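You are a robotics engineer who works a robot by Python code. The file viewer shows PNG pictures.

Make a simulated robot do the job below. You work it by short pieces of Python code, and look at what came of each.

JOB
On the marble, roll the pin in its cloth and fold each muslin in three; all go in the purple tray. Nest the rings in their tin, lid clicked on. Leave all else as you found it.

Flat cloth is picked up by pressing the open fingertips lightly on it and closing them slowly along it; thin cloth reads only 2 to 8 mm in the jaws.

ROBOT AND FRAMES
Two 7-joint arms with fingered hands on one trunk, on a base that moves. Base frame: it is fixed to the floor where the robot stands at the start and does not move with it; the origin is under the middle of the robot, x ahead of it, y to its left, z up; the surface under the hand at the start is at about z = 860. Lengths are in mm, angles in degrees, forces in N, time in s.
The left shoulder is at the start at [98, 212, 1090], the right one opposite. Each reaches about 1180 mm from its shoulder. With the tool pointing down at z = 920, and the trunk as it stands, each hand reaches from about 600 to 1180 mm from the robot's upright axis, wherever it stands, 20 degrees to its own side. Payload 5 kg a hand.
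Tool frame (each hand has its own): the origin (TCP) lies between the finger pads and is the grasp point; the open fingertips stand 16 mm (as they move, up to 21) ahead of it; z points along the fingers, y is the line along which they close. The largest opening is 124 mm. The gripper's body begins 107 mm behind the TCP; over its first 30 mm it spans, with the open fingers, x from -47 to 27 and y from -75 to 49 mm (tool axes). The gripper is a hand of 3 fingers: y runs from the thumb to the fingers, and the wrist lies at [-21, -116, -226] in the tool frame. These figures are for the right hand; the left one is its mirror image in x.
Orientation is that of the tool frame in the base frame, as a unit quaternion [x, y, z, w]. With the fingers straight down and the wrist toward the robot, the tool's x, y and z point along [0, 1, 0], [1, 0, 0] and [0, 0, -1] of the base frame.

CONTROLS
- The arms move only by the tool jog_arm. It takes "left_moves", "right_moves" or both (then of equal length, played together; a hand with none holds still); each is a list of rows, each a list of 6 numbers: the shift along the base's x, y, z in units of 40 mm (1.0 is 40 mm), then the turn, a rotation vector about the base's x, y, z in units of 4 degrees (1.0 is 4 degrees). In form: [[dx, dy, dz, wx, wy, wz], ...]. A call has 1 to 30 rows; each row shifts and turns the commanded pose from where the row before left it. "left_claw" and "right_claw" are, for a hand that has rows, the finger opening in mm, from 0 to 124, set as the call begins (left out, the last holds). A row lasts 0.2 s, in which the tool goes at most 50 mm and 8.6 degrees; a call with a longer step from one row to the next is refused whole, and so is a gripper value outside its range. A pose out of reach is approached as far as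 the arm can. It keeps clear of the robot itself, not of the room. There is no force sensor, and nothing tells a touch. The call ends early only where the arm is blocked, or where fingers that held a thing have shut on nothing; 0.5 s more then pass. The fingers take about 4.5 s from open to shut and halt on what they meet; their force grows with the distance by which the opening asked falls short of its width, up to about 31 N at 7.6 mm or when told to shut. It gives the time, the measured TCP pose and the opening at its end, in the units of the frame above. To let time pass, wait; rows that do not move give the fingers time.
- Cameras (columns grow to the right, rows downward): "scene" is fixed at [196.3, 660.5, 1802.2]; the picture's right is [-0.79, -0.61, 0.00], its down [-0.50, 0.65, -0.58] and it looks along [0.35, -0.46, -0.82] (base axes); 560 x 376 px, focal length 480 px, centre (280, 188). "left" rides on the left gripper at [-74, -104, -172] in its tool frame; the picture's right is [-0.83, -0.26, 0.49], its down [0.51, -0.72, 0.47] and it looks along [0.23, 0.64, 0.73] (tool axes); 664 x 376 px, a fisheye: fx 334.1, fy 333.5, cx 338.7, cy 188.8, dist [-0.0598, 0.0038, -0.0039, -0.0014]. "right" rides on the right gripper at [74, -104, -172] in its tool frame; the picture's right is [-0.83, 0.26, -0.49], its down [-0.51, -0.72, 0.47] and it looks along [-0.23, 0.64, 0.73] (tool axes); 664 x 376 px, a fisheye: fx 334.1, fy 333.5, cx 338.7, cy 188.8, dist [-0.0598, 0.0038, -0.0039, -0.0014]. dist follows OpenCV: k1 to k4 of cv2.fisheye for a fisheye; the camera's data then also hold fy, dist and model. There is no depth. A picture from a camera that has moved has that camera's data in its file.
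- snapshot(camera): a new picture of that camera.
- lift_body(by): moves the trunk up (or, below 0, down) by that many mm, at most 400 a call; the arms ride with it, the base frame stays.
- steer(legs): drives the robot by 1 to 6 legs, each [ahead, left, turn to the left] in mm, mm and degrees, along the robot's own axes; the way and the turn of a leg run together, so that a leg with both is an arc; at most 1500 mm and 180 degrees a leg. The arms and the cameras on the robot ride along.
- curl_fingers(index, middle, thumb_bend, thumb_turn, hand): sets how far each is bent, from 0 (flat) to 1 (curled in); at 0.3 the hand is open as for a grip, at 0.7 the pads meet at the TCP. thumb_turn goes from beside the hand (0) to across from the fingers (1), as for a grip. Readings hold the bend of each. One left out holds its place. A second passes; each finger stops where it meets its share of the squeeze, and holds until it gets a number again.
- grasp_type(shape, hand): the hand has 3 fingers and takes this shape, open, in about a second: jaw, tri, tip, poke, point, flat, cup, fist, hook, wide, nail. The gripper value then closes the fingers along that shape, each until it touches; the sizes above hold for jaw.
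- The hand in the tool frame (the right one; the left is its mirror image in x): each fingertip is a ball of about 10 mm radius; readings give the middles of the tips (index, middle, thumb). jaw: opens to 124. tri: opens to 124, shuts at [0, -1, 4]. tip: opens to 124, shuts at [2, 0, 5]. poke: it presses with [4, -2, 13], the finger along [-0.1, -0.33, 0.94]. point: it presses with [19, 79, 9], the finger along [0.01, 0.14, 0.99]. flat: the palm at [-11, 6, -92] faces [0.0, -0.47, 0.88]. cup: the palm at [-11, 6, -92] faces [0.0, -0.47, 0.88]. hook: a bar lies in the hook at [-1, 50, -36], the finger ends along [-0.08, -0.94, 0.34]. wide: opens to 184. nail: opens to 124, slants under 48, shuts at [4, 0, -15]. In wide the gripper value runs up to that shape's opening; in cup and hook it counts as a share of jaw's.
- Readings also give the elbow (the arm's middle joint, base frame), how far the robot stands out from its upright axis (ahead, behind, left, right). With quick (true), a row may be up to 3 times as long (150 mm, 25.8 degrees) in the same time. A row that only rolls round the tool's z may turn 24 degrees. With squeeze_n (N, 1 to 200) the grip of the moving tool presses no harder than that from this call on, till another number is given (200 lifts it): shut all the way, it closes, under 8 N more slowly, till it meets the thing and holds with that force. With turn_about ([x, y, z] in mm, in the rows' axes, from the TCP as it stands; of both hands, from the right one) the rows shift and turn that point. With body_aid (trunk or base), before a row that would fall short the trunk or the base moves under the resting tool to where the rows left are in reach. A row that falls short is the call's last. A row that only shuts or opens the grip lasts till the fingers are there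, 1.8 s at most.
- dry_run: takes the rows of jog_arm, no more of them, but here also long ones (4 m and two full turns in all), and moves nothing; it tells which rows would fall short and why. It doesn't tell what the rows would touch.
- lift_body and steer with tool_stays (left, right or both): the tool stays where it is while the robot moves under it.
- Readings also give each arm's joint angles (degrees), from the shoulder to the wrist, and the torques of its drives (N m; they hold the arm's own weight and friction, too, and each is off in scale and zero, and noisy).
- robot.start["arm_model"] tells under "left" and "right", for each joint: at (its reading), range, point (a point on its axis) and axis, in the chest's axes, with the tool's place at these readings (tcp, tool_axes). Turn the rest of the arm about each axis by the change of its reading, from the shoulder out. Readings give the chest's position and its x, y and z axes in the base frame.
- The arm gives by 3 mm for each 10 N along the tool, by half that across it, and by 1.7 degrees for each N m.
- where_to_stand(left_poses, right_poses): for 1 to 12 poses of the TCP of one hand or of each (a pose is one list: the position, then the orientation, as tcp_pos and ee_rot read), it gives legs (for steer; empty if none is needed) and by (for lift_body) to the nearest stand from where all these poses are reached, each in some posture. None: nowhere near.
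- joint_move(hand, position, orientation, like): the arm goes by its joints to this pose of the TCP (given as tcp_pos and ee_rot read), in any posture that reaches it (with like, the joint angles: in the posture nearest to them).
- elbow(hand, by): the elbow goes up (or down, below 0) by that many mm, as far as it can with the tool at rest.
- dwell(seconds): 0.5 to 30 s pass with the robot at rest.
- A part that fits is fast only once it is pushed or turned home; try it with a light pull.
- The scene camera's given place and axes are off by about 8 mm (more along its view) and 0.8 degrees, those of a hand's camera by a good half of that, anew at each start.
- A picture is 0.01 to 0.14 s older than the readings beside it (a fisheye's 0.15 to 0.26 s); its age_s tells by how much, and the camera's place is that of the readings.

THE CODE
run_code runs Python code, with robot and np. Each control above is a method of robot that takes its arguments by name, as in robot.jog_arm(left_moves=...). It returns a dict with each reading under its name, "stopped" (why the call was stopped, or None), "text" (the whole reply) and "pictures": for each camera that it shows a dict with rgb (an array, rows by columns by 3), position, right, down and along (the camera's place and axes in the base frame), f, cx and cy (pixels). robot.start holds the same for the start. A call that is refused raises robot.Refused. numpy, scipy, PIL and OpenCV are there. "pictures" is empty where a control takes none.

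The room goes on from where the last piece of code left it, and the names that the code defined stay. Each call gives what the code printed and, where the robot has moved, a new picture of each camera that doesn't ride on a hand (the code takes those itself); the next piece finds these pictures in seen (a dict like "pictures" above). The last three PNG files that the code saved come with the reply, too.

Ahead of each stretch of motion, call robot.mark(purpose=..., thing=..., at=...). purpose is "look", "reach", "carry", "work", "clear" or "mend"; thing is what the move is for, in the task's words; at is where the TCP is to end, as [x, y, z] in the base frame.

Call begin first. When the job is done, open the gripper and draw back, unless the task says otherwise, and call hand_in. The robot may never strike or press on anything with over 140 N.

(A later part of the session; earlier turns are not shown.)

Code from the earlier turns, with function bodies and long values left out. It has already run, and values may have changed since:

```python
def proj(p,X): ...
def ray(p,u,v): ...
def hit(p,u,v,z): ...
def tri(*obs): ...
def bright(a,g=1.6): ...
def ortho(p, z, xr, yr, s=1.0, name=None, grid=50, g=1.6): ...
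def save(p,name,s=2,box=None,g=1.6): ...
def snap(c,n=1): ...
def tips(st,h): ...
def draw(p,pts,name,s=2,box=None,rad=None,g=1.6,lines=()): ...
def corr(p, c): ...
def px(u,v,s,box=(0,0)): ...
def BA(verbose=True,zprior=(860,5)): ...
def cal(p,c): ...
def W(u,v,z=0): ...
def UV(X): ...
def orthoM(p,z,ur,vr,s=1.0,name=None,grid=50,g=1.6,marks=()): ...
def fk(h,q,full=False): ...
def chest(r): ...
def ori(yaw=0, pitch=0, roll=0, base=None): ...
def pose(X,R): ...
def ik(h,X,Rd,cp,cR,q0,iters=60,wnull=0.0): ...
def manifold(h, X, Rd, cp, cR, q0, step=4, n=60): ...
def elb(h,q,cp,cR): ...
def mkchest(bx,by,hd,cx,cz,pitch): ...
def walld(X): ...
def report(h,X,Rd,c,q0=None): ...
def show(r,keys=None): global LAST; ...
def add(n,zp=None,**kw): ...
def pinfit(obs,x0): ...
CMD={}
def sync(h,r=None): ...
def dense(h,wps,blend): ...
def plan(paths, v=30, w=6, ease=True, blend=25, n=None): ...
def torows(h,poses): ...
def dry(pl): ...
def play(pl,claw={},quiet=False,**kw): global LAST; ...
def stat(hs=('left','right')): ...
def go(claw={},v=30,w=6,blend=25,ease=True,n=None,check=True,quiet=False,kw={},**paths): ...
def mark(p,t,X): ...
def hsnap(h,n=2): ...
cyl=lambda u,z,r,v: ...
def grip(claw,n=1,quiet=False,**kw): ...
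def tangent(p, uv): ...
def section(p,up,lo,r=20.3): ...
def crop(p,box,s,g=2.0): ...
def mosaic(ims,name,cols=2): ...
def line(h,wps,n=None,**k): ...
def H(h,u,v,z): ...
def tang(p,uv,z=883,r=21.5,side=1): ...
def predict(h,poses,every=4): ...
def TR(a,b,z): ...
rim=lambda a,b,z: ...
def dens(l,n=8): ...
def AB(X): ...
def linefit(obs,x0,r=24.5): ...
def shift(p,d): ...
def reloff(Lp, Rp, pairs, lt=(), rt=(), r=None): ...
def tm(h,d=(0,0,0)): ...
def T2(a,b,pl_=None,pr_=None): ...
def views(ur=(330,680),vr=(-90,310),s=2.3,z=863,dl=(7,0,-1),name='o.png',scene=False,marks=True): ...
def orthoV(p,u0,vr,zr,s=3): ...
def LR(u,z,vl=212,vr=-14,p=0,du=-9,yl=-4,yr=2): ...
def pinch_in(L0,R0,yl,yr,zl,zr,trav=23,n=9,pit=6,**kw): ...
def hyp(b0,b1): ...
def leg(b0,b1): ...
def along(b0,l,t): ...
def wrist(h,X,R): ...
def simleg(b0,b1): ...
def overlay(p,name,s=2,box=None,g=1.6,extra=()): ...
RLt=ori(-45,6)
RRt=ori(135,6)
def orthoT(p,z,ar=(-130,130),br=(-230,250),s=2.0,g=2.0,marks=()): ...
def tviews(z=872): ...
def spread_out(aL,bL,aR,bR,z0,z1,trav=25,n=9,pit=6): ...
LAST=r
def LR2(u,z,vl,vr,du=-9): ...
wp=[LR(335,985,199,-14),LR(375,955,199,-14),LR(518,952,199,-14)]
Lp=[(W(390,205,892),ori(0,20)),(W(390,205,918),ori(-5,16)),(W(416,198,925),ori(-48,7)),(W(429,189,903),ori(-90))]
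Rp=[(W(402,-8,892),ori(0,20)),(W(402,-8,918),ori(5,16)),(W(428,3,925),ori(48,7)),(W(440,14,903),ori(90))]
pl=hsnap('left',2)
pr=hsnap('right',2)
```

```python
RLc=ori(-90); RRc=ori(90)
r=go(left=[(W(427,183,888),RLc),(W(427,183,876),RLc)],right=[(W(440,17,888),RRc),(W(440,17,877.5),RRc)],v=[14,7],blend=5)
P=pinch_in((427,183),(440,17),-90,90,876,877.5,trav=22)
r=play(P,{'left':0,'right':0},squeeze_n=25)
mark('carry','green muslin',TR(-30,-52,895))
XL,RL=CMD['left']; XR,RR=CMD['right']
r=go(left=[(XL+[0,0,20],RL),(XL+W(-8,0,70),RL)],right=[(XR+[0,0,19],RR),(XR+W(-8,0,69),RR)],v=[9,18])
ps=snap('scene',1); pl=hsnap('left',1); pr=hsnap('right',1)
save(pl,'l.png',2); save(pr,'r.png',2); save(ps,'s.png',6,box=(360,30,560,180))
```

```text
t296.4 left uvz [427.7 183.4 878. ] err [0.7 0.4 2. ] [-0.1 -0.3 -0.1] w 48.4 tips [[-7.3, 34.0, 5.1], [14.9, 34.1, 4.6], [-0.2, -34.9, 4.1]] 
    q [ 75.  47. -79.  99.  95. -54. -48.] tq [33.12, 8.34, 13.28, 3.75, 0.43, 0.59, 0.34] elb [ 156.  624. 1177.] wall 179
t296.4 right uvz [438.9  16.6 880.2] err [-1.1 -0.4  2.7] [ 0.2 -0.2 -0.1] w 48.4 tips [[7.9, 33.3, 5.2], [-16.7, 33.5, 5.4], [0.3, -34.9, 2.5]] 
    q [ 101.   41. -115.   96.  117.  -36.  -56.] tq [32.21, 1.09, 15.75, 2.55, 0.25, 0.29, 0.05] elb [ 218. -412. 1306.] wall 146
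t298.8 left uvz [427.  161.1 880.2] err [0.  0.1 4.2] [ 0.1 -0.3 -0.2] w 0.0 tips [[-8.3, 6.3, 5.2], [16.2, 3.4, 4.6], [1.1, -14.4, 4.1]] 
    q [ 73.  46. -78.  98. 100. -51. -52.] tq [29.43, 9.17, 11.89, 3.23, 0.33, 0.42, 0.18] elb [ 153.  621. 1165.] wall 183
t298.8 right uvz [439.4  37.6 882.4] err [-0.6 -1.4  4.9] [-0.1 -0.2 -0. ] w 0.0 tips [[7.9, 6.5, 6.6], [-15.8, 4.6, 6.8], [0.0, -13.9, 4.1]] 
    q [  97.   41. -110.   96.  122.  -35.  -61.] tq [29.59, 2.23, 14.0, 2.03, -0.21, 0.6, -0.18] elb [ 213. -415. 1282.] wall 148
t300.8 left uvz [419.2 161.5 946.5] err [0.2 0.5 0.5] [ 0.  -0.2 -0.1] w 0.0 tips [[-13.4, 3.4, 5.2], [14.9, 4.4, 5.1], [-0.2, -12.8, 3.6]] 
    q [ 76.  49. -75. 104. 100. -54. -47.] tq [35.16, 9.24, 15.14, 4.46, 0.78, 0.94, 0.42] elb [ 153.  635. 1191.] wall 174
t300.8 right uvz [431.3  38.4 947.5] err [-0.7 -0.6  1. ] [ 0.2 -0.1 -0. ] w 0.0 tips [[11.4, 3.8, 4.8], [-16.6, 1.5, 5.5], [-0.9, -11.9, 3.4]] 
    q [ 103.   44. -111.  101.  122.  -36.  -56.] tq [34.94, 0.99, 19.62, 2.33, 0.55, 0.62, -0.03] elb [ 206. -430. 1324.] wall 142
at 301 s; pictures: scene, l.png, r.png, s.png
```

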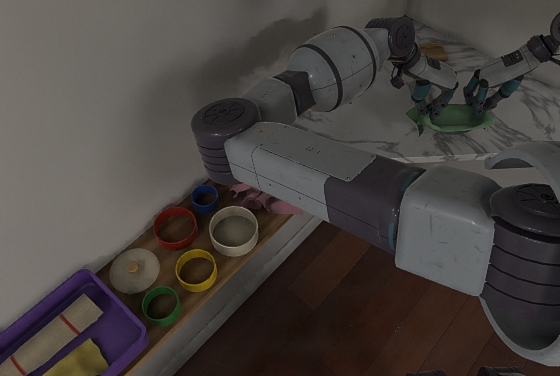

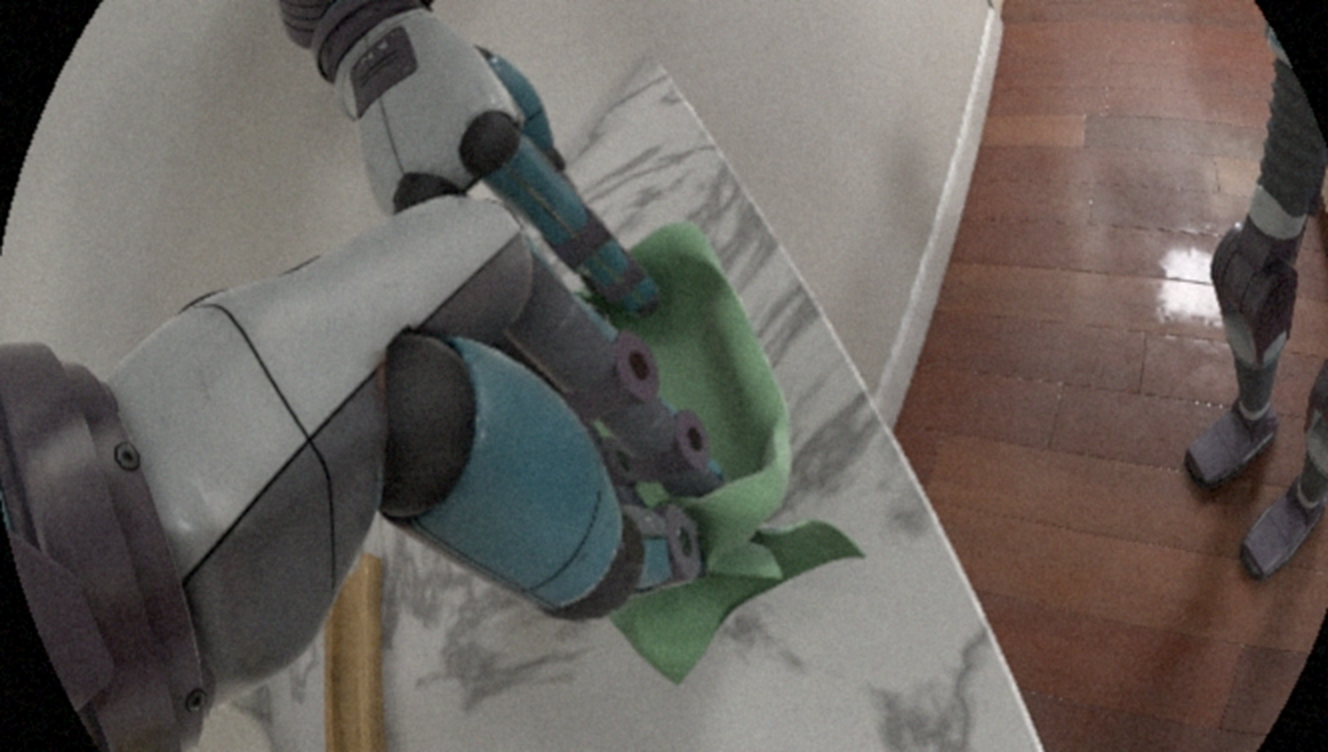

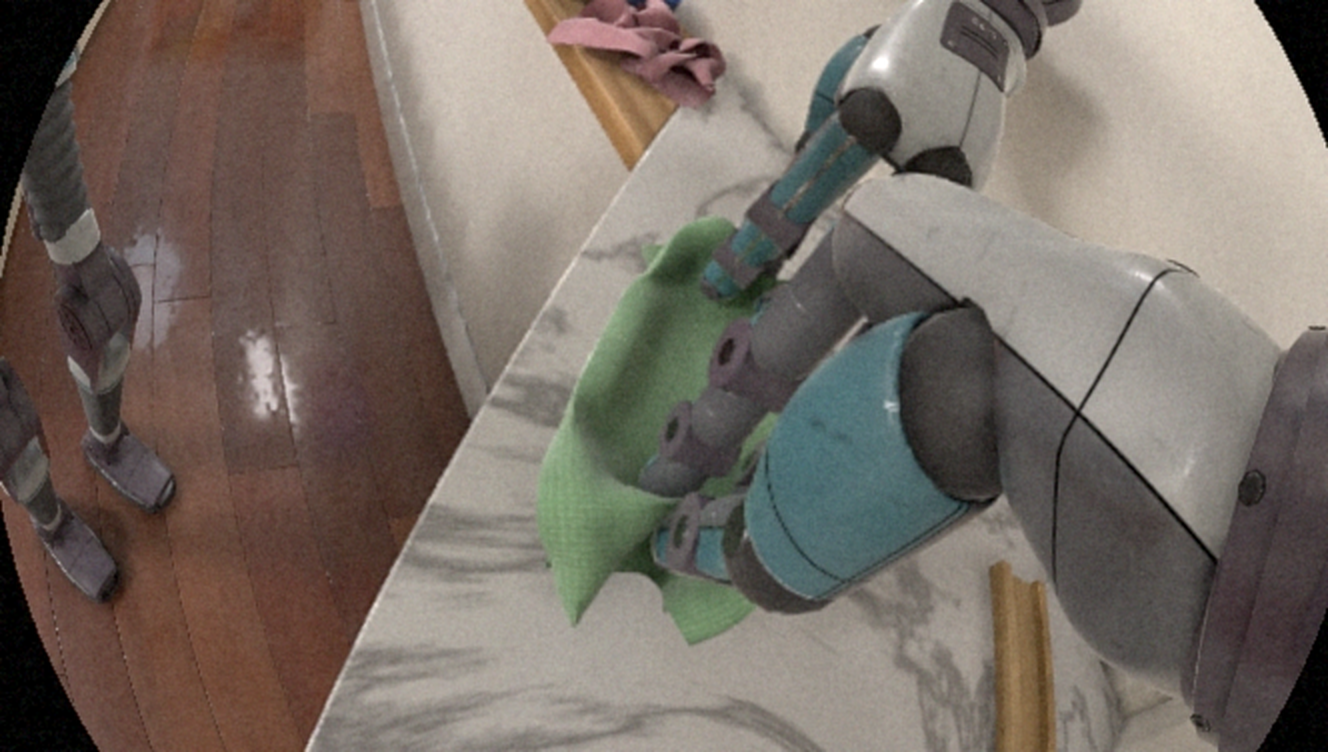

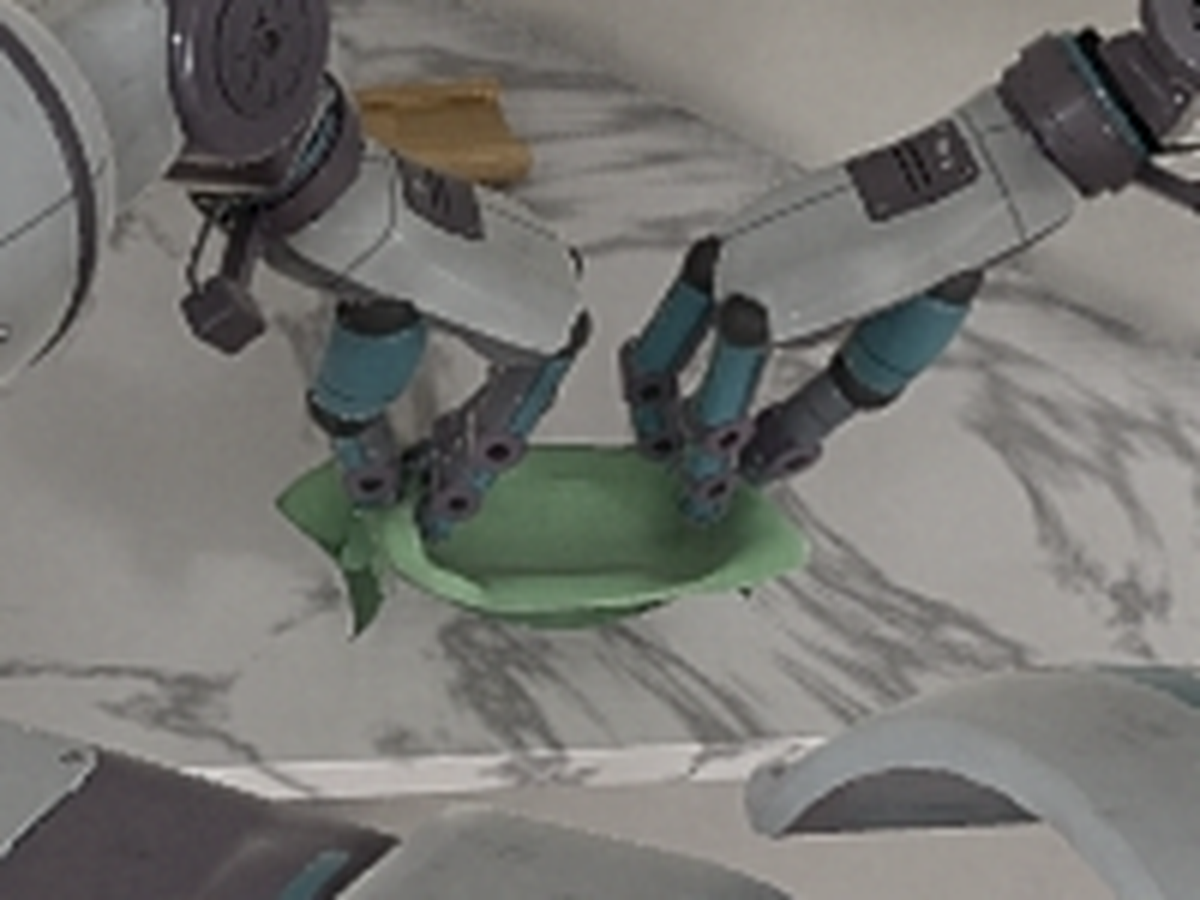

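```python
RLc=ori(-90,6); RRc=ori(90,6)
r=go(left=[(W(317,157,995),RLc)],right=[(W(330,35,995),RRc)],v=25)
b0=tuple(LAST['robot x, y, heading']); BT=(55,590,-3.35)
simleg(b0,BT)
l=leg(b0,BT); ok=min(walld(hyp(b0,along(b0,l,t))[0](LAST[h+'_elbow'])) for t in np.linspace(0,1,11) for h in ('left','right'))
print(ok)
if ok>125:
    r=robot.steer(legs=[l]); LAST=r
    print(r['stopped'],r['clock'],r['robot x, y, heading'])
    sync('left'); sync('right')
    ps=snap('scene',1); pl=hsnap('left',1); pr=hsnap('right',1)
    overlay(pl,'l.png'); overlay(pr,'r.png')
    P=plan(dict(left=[(TR(-50,55,990),RLt),(TR(-42,76,950),RLt)],right=[(TR(-37,-67,989),RRt),(TR(-29,-46,950),RRt)]),v=[30,22],blend=20)
    print(dry(P)[:50]); predict('left',P['left'],5); predict('right',P['right'],5)
```

```text
t302.7 left uvz [317.7 157.5 995.5] err [0.7 0.5 0.5] [ 0.  -0.2 -0.1] w 0.0 tips [[-13.4, 3.4, 5.2], [14.9, 4.4, 5.1], [-0.2, -12.8, 3.6]] 
    q [ 78.  56. -76. 121.  95. -52. -34.] tq [30.08, 8.66, 14.98, 3.83, 0.61, 1.39, 0.32] elb [ 114.  677. 1220.] wall 171
t302.7 right uvz [328.7  33.8 995.3] err [-1.3 -1.2  0.3] [ 0.3 -0.2 -0. ] w 0.0 tips [[11.4, 3.8, 4.8], [-16.6, 1.5, 5.5], [-0.9, -11.9, 3.4]] 
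    q [ 112.   50. -118.  119.  113.  -31.  -42.] tq [28.94, -0.9, 18.34, 2.59, 0.46, 0.93, 0.0] elb [ 164. -473. 1372.] wall 141
leg [-71.1 411.3  45.8]
[-60. 200. -49.] left tcp [ 328. -133.  995.] wr 282 el 171 | right tcp [ 245. -223.  995.] wr 270 el 141 |
[-20. 257. -41.] left tcp [409. -22. 995.] wr 220 el 166 | right tcp [ 339. -122.  995.] wr 366 el 186 |
[ 13. 318. -34.] left tcp [475.  99. 995.] wr 175 el 180 | right tcp [419. -10. 995.] wr 362 el 248 |
[ 37. 383. -26.] left tcp [524. 228. 995.] wr 149 el 213 | right tcp [483. 112. 995.] wr 288 el 324 |
[ 52. 451. -19.] left tcp [555. 361. 995.] wr 142 el 263 | right tcp [530. 241. 995.] wr 230 el 414 |
[ 58. 521. -11.] left tcp [569. 498. 995.] wr 154 el 331 | right tcp [560. 376. 995.] wr 189 el 419 |
[ 55. 590.  -3.] left tcp [564. 636. 995.] wr 185 el 414 | right tcp [571. 513. 995.] wr 167 el 349 |
141.3719943422914
None 307.1 [50.7, 592.3, -3.2]
every row is in reach
left fingertips at the last 
0 tcp [569. 645. 995.] e 0.0 q [ 77.  57. -76. 121.  97. -53. -36.] elb [ 380. 1167. 1223.] wall 419
5 tcp [611. 774. 991.] e 0.0 q [ 75.  67. -72. 113. 111. -58. -57.] elb [ 319. 1213. 1249.] wall 483
10 tcp [639. 851. 950.] e 0.0 q [ 72.  69. -72. 103. 117. -60. -71.] elb [ 301. 1222. 1246.] wall 502
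0 tcp [575. 521. 995.] e 0.0 q [ 112.   48. -118.  118.  113.  -30.  -41.] elb [ 393.   20. 1373.] wall 339
5 tcp [617. 651. 991.] e 0.0 q [ 112.   31. -118.  109.  110.  -25.  -29.] elb [ 486.  134. 1386.] wall 254
10 tcp [644. 729. 950.] e 0.0 q [ 108.   20. -117.  100.  109.  -23.  -27.] elb [ 525.  214. 1358.] wall 219
at 307 s; pictures: scene, l.png, r.png
```

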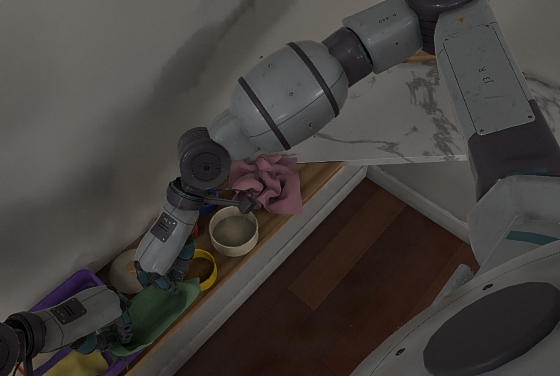

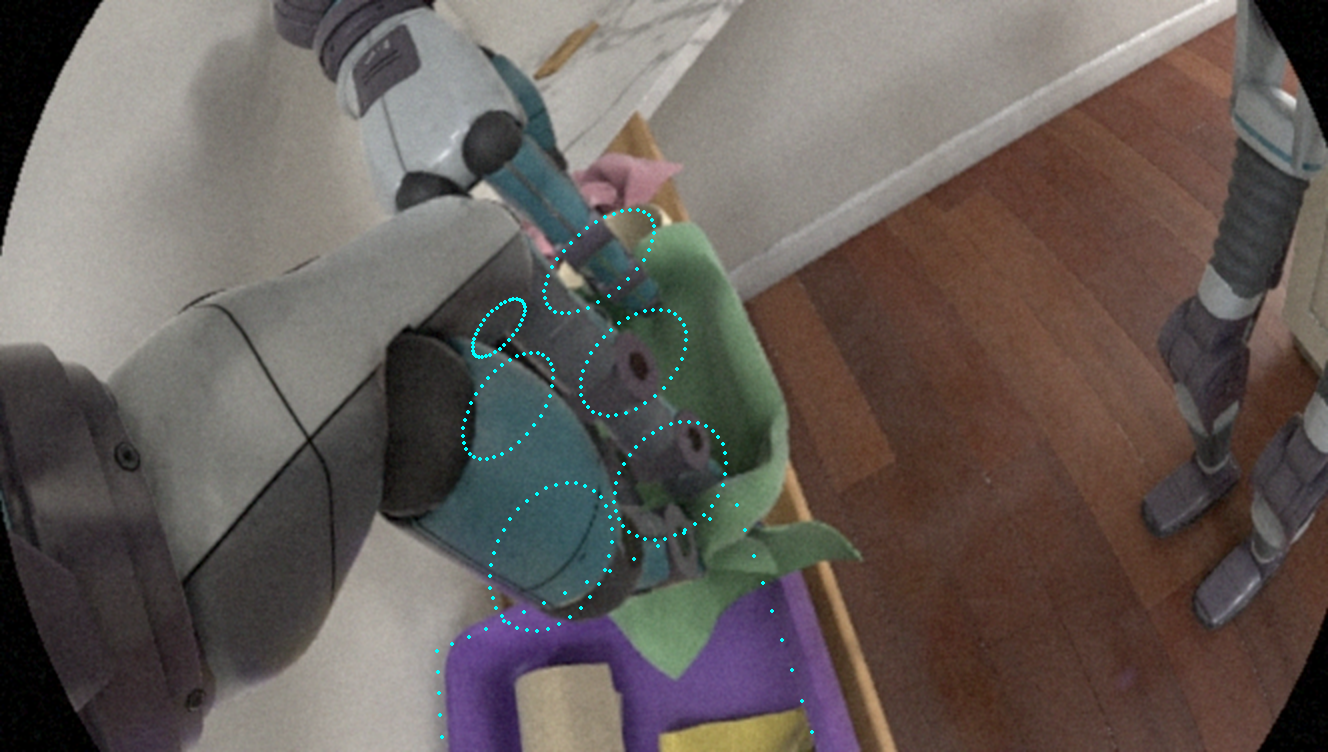

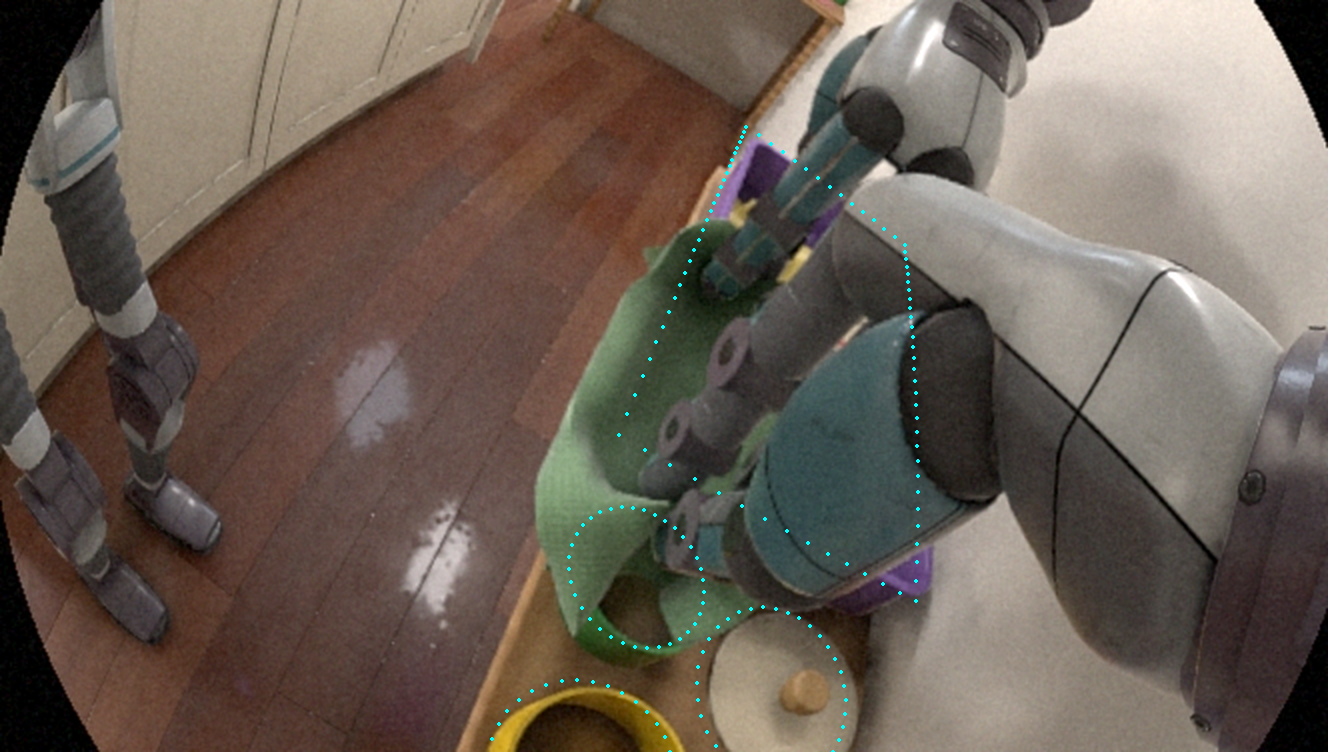

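```python
r=go(left=[(TR(-50,55,990),RLt),(TR(-42,74,950),RLt),(TR(-42,74,902),RLt),(TR(-42,74,888),RLt)],right=[(TR(-37,-67,989),RRt),(TR(-28,-48,950),RRt),(TR(-28,-48,902),RRt),(TR(-28,-48,888),RRt)],v=[30,22,16,6],blend=15)
ps=snap('scene',1); pl=hsnap('left',2); pr=hsnap('right',2)
save(pl,'l.png',2,g=2); save(pr,'r.png',2,g=2); tviews(875)
```

```text
t311.2 left uvz [-211.2 1042.1  888.1] err [-0.9  0.6  0.1] [ 0.1 -0.  -0.1] w 0.0 tips [[-13.4, 3.4, 5.2], [14.9, 4.4, 5.1], [0.9, -12.7, 4.1]] 
    q [ 67.  66. -73. 100. 116. -57. -75.] tq [27.42, 18.5, 13.0, 2.54, 0.85, 0.2, 0.28] elb [-703. 1036. 1220.] wall 495
t311.2 right uvz [-116.   965.8  889.3] err [-1.8  0.7  1.3] [-0.1  0.2  0.3] w 0.0 tips [[10.5, 5.2, 4.9], [-16.6, 1.5, 5.5], [0.5, -11.2, 3.7]] 
    q [ 103.   19. -119.   96.  109.  -20.  -31.] tq [36.54, 1.22, 17.48, 1.19, -0.04, 0.92, -0.11] elb [ 182.  543. 1316.] wall 218
at 311 s; pictures: scene, l.png, r.png, o.png
```

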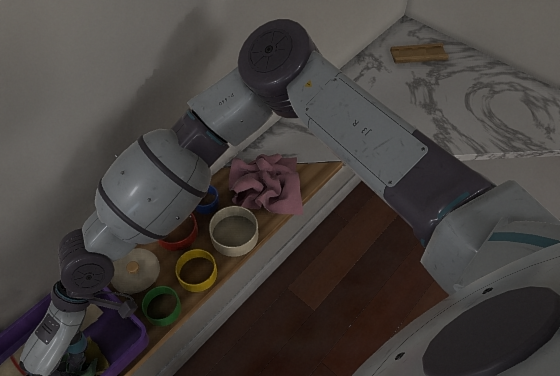

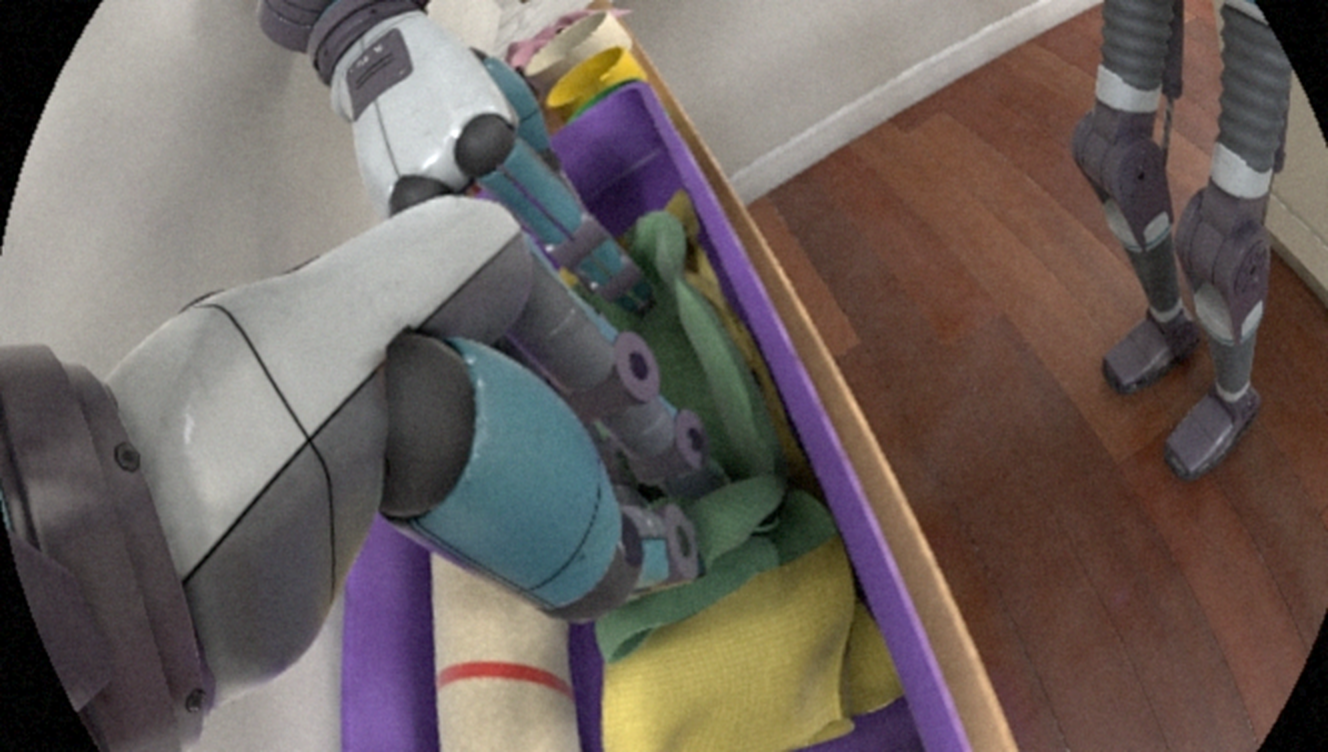

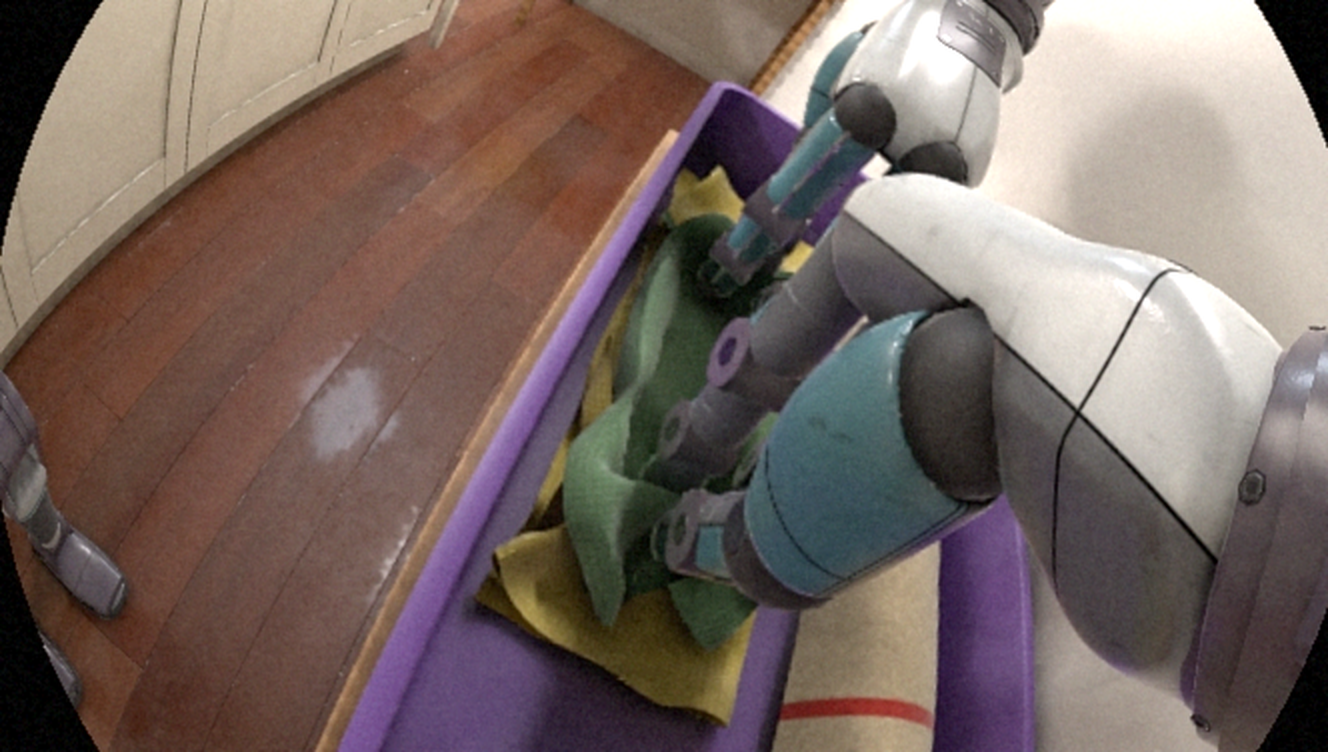

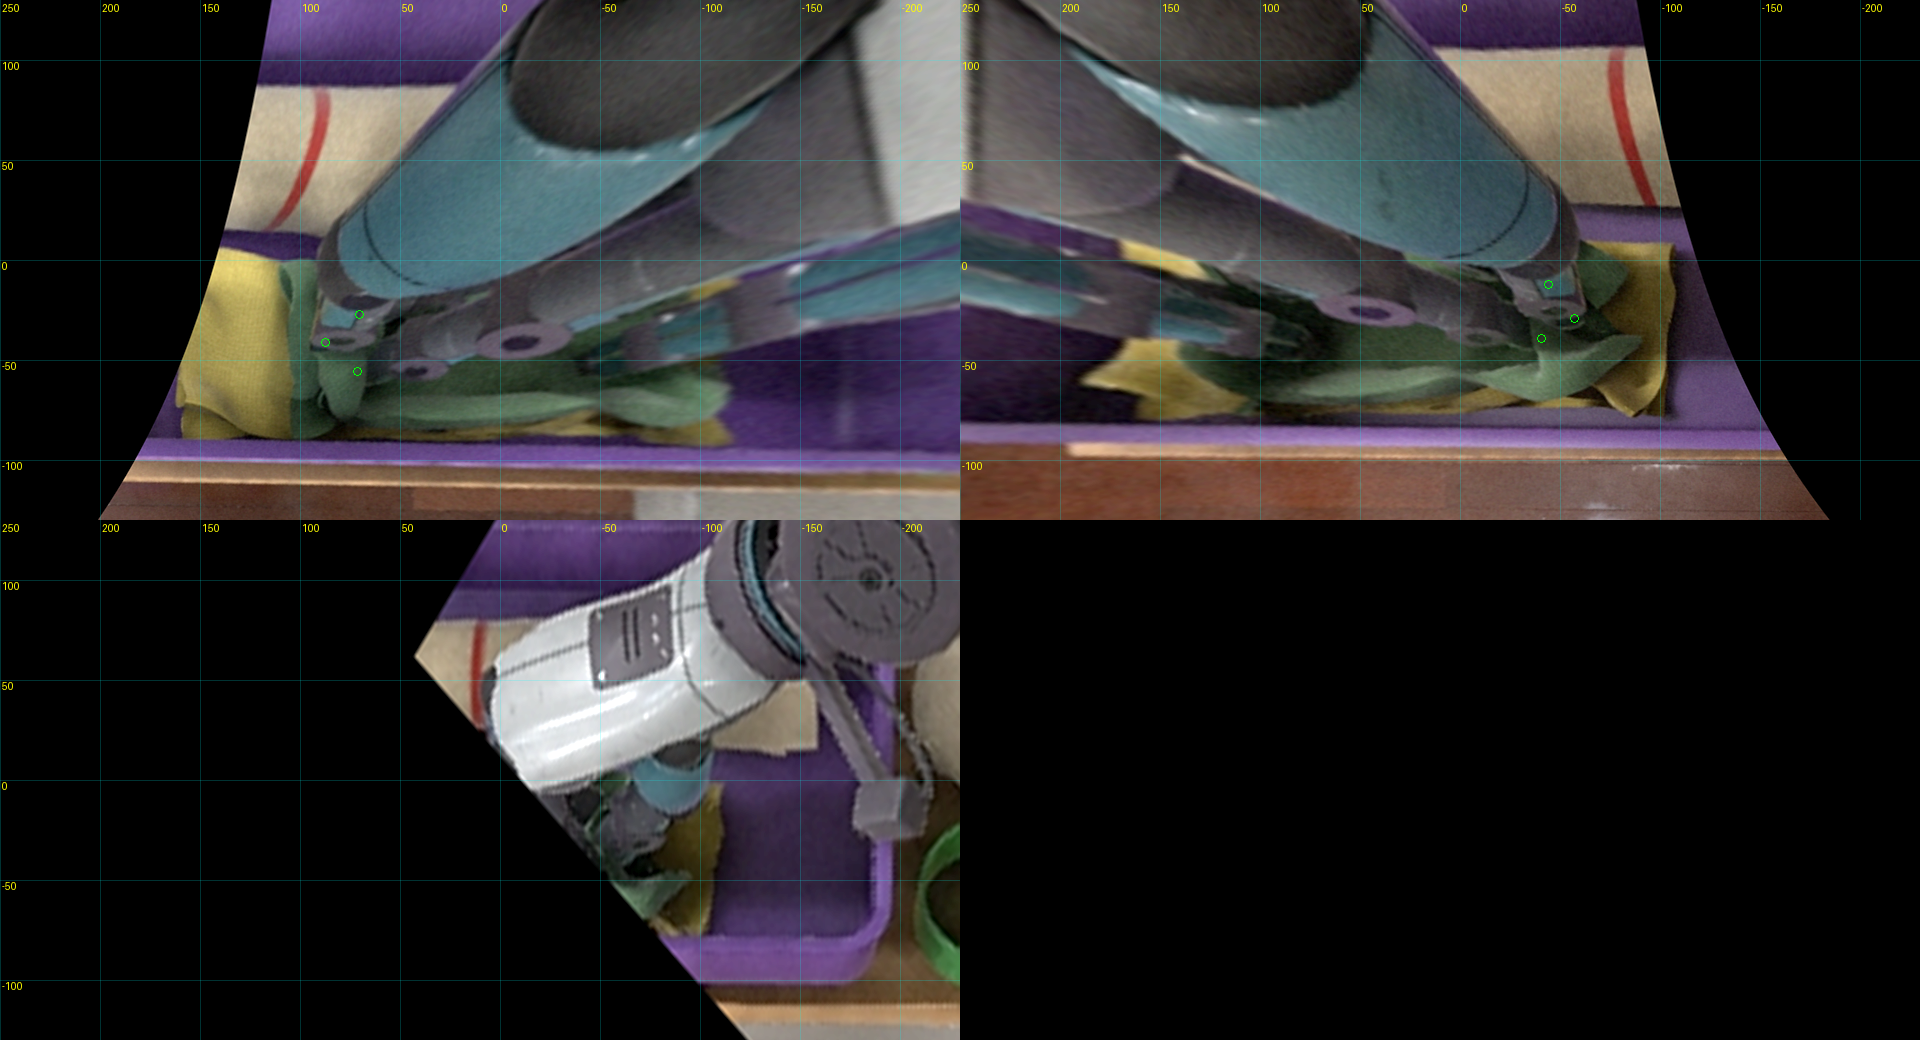

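```python
mark('clear','green muslin',TR(-28,-77,885))
P=spread_out(-42,74,-28,-48,886.5,883.5,trav=29,n=11)
r=play(P,{'left':58,'right':58})
ps=snap('scene',1); pl=hsnap('left',2); pr=hsnap('right',2)
save(pl,'l.png',2,g=2); save(pr,'r.png',2,g=2); tviews(875)
```

```text
t314.1 left uvz [-229.7 1060.5  884.6] err [ 1.2 -1.5  1.1] [-0.1 -0.4 -0.2] w 45.2 tips [[-7.6, 31.8, 4.6], [15.3, 39.9, 5.0], [-0.4, -29.2, 3.3]] 
    q [ 69.  67. -74. 100. 110. -59. -72.] tq [27.04, 21.39, 14.51, 0.46, 0.03, -0.07, 0.14] elb [-707. 1037. 1227.] wall 497
t314.1 right uvz [-96.7 946.9 885.8] err [-3.   2.3  2.3] [0.5 0.  0. ] w 31.0 tips [[8.3, 24.8, 5.3], [-16.6, 25.2, 4.9], [-0.2, -25.5, 2.9]] 
    q [ 107.   18. -123.   97.  106.  -22.  -25.] tq [35.07, 4.06, 13.91, 0.24, -0.14, -0.56, -0.16] elb [ 180.  548. 1345.] wall 216
at 314 s; pictures: scene, l.png, r.png, o.png
```

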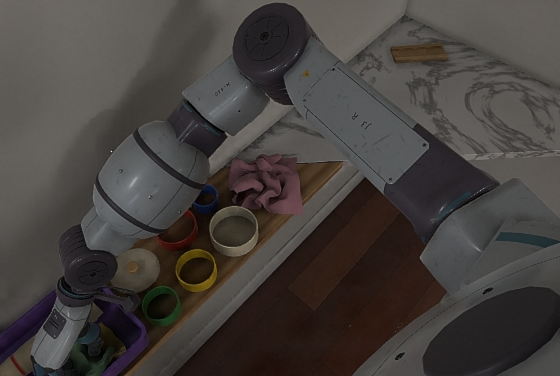

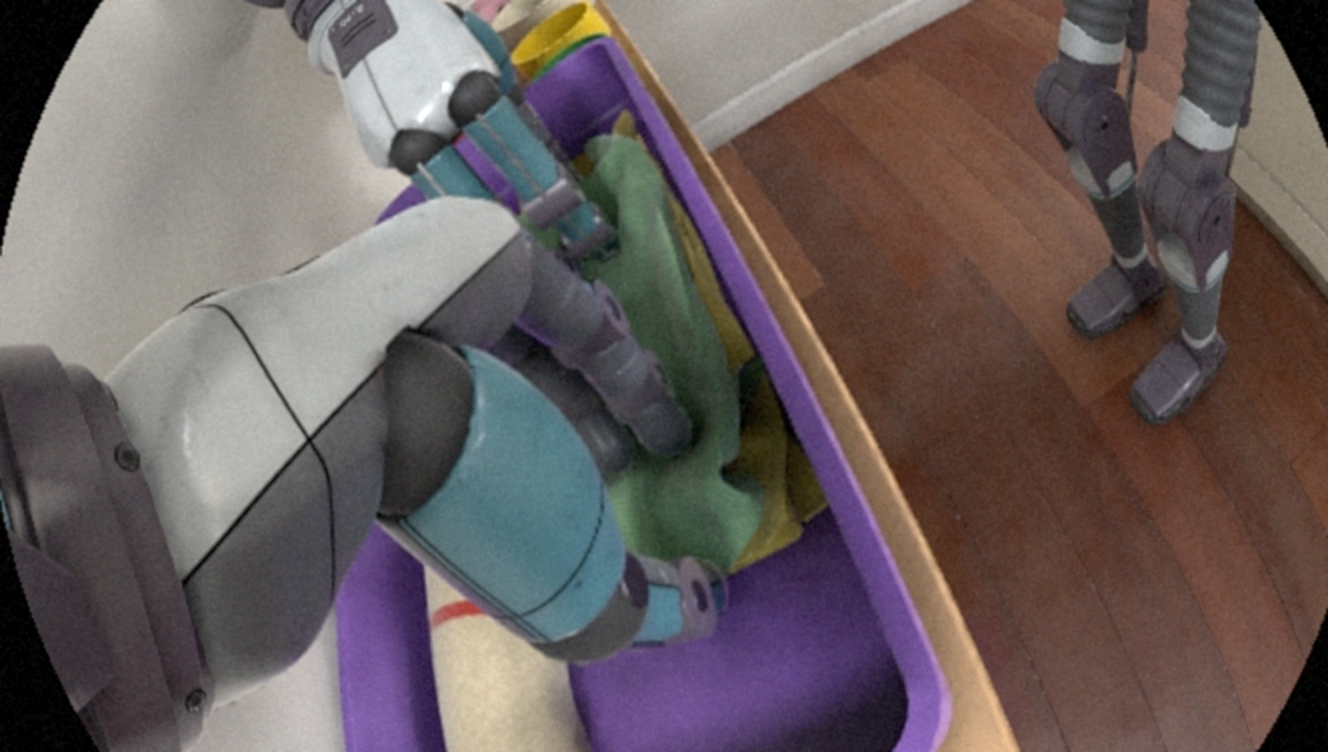

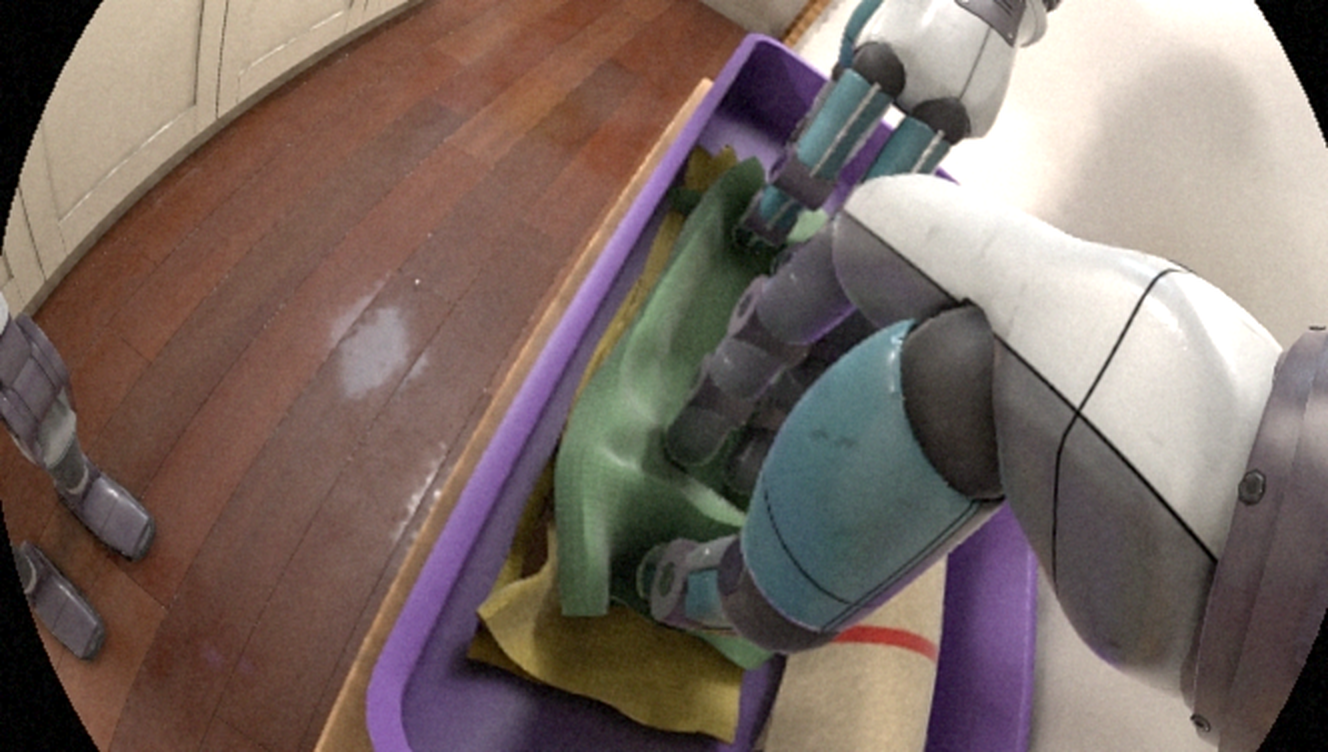

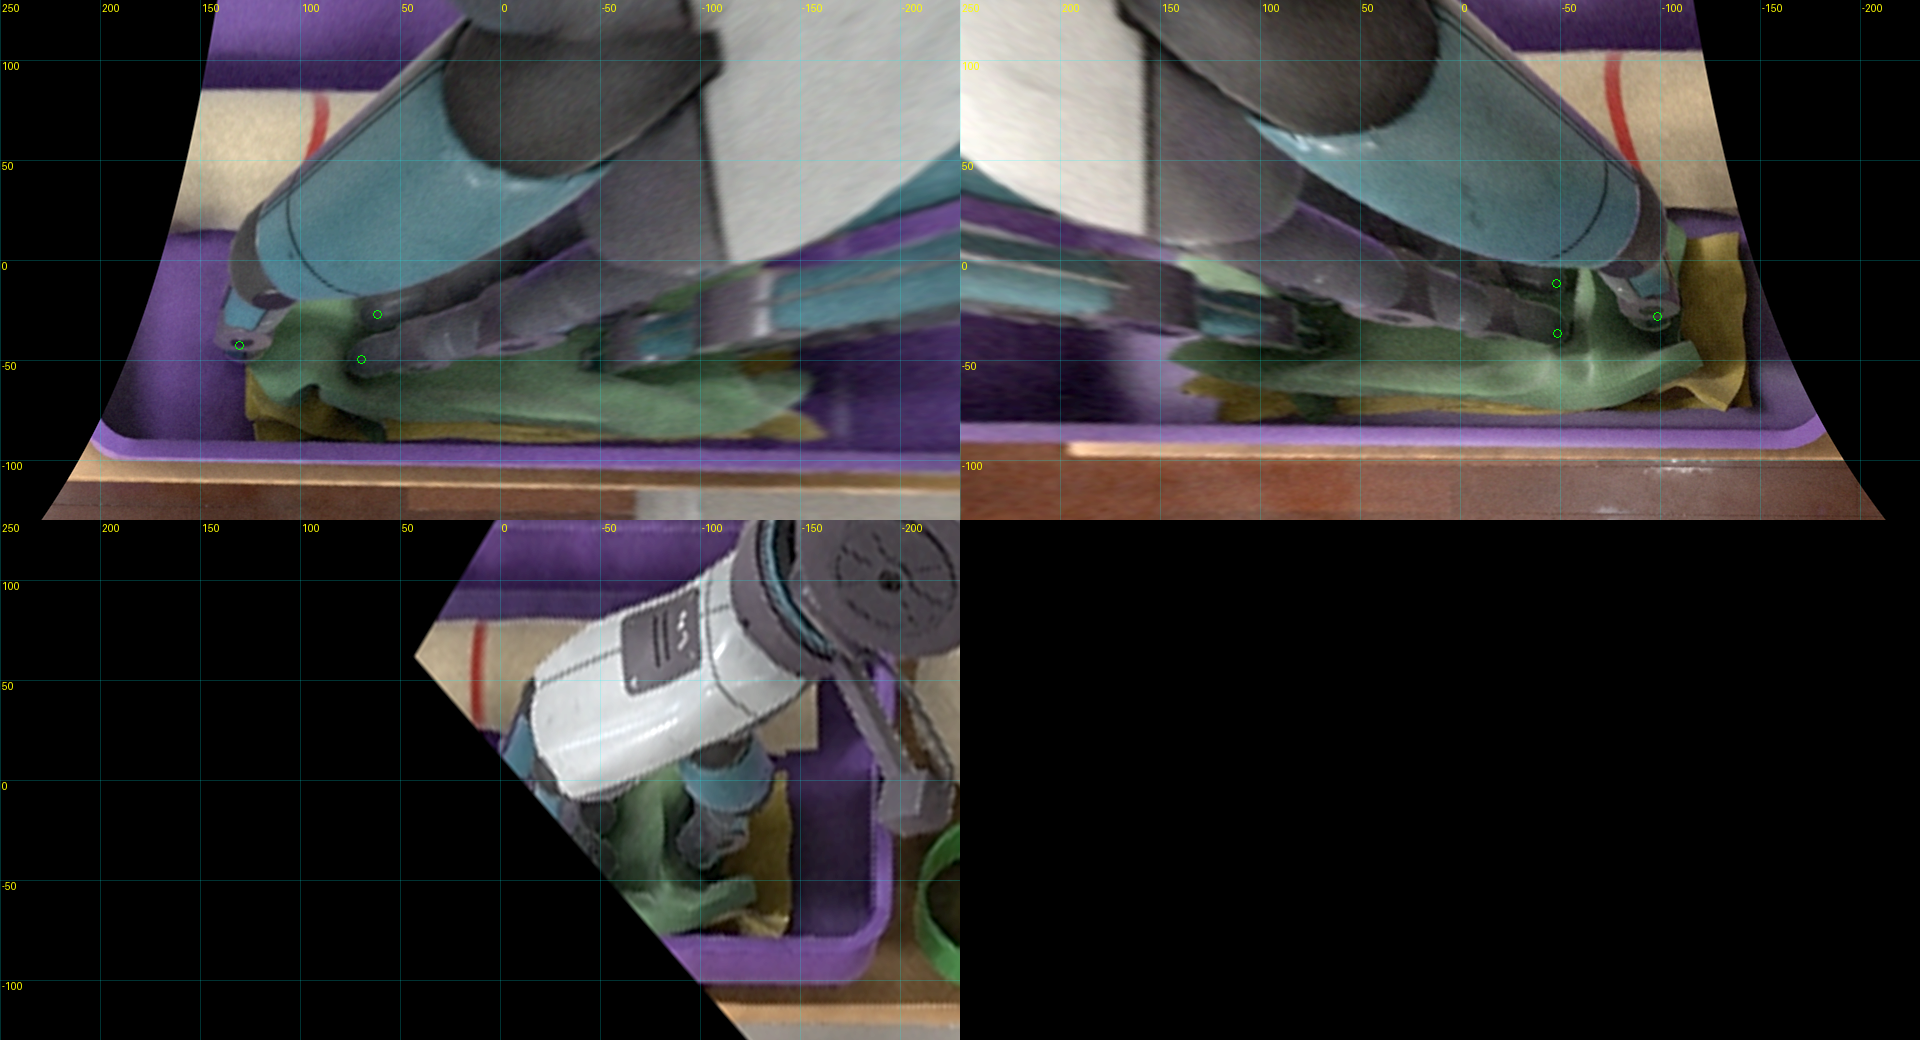

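```python
RL0=ori(-45); RR0=ori(135)
r=go(left=[(TR(-42,103,887.5),RL0),(TR(-42,106,888),RL0),(TR(-42,106,935),RL0)],right=[(TR(-28,-77,888),RR0),(TR(-28,-82,888.5),RR0),(TR(-28,-82,935),RR0)],v=[3,1.7,16],blend=3)
ps=snap('scene',1); pl=hsnap('left',3); pr=hsnap('right',3)
save(pl,'l.png',3,box=(230,0,560,376),g=2); save(pr,'r.png',3,box=(170,0,500,376),g=2); tviews(878)
```

```text
t317.4 left uvz [-232.2 1064.6  935.9] err [0.8 0.5 0.9] [ 0.  -0.2 -0.1] w 58.3 tips [[-9.0, 38.7, 5.1], [15.3, 39.9, 5.0], [0.4, -39.8, 3.6]] 
    q [ 73.  69. -73. 103. 111. -62. -69.] tq [27.24, 16.8, 15.03, 1.91, 0.94, 0.47, 0.25] elb [-716. 1038. 1248.] wall 502
t317.4 right uvz [-91.1 941.1 936.2] err [-0.9  0.1  1.2] [ 0.2 -0.2  0. ] w 57.4 tips [[7.8, 39.2, 5.2], [-15.8, 38.5, 4.9], [0.8, -40.5, 3.7]] 
    q [ 111.   20. -121.  101.  107.  -25.  -24.] tq [37.77, 1.69, 18.96, 0.32, 0.17, 1.23, -0.06] elb [ 188.  533. 1378.] wall 221
at 317 s; pictures: scene, l.png, r.png, o.png
```

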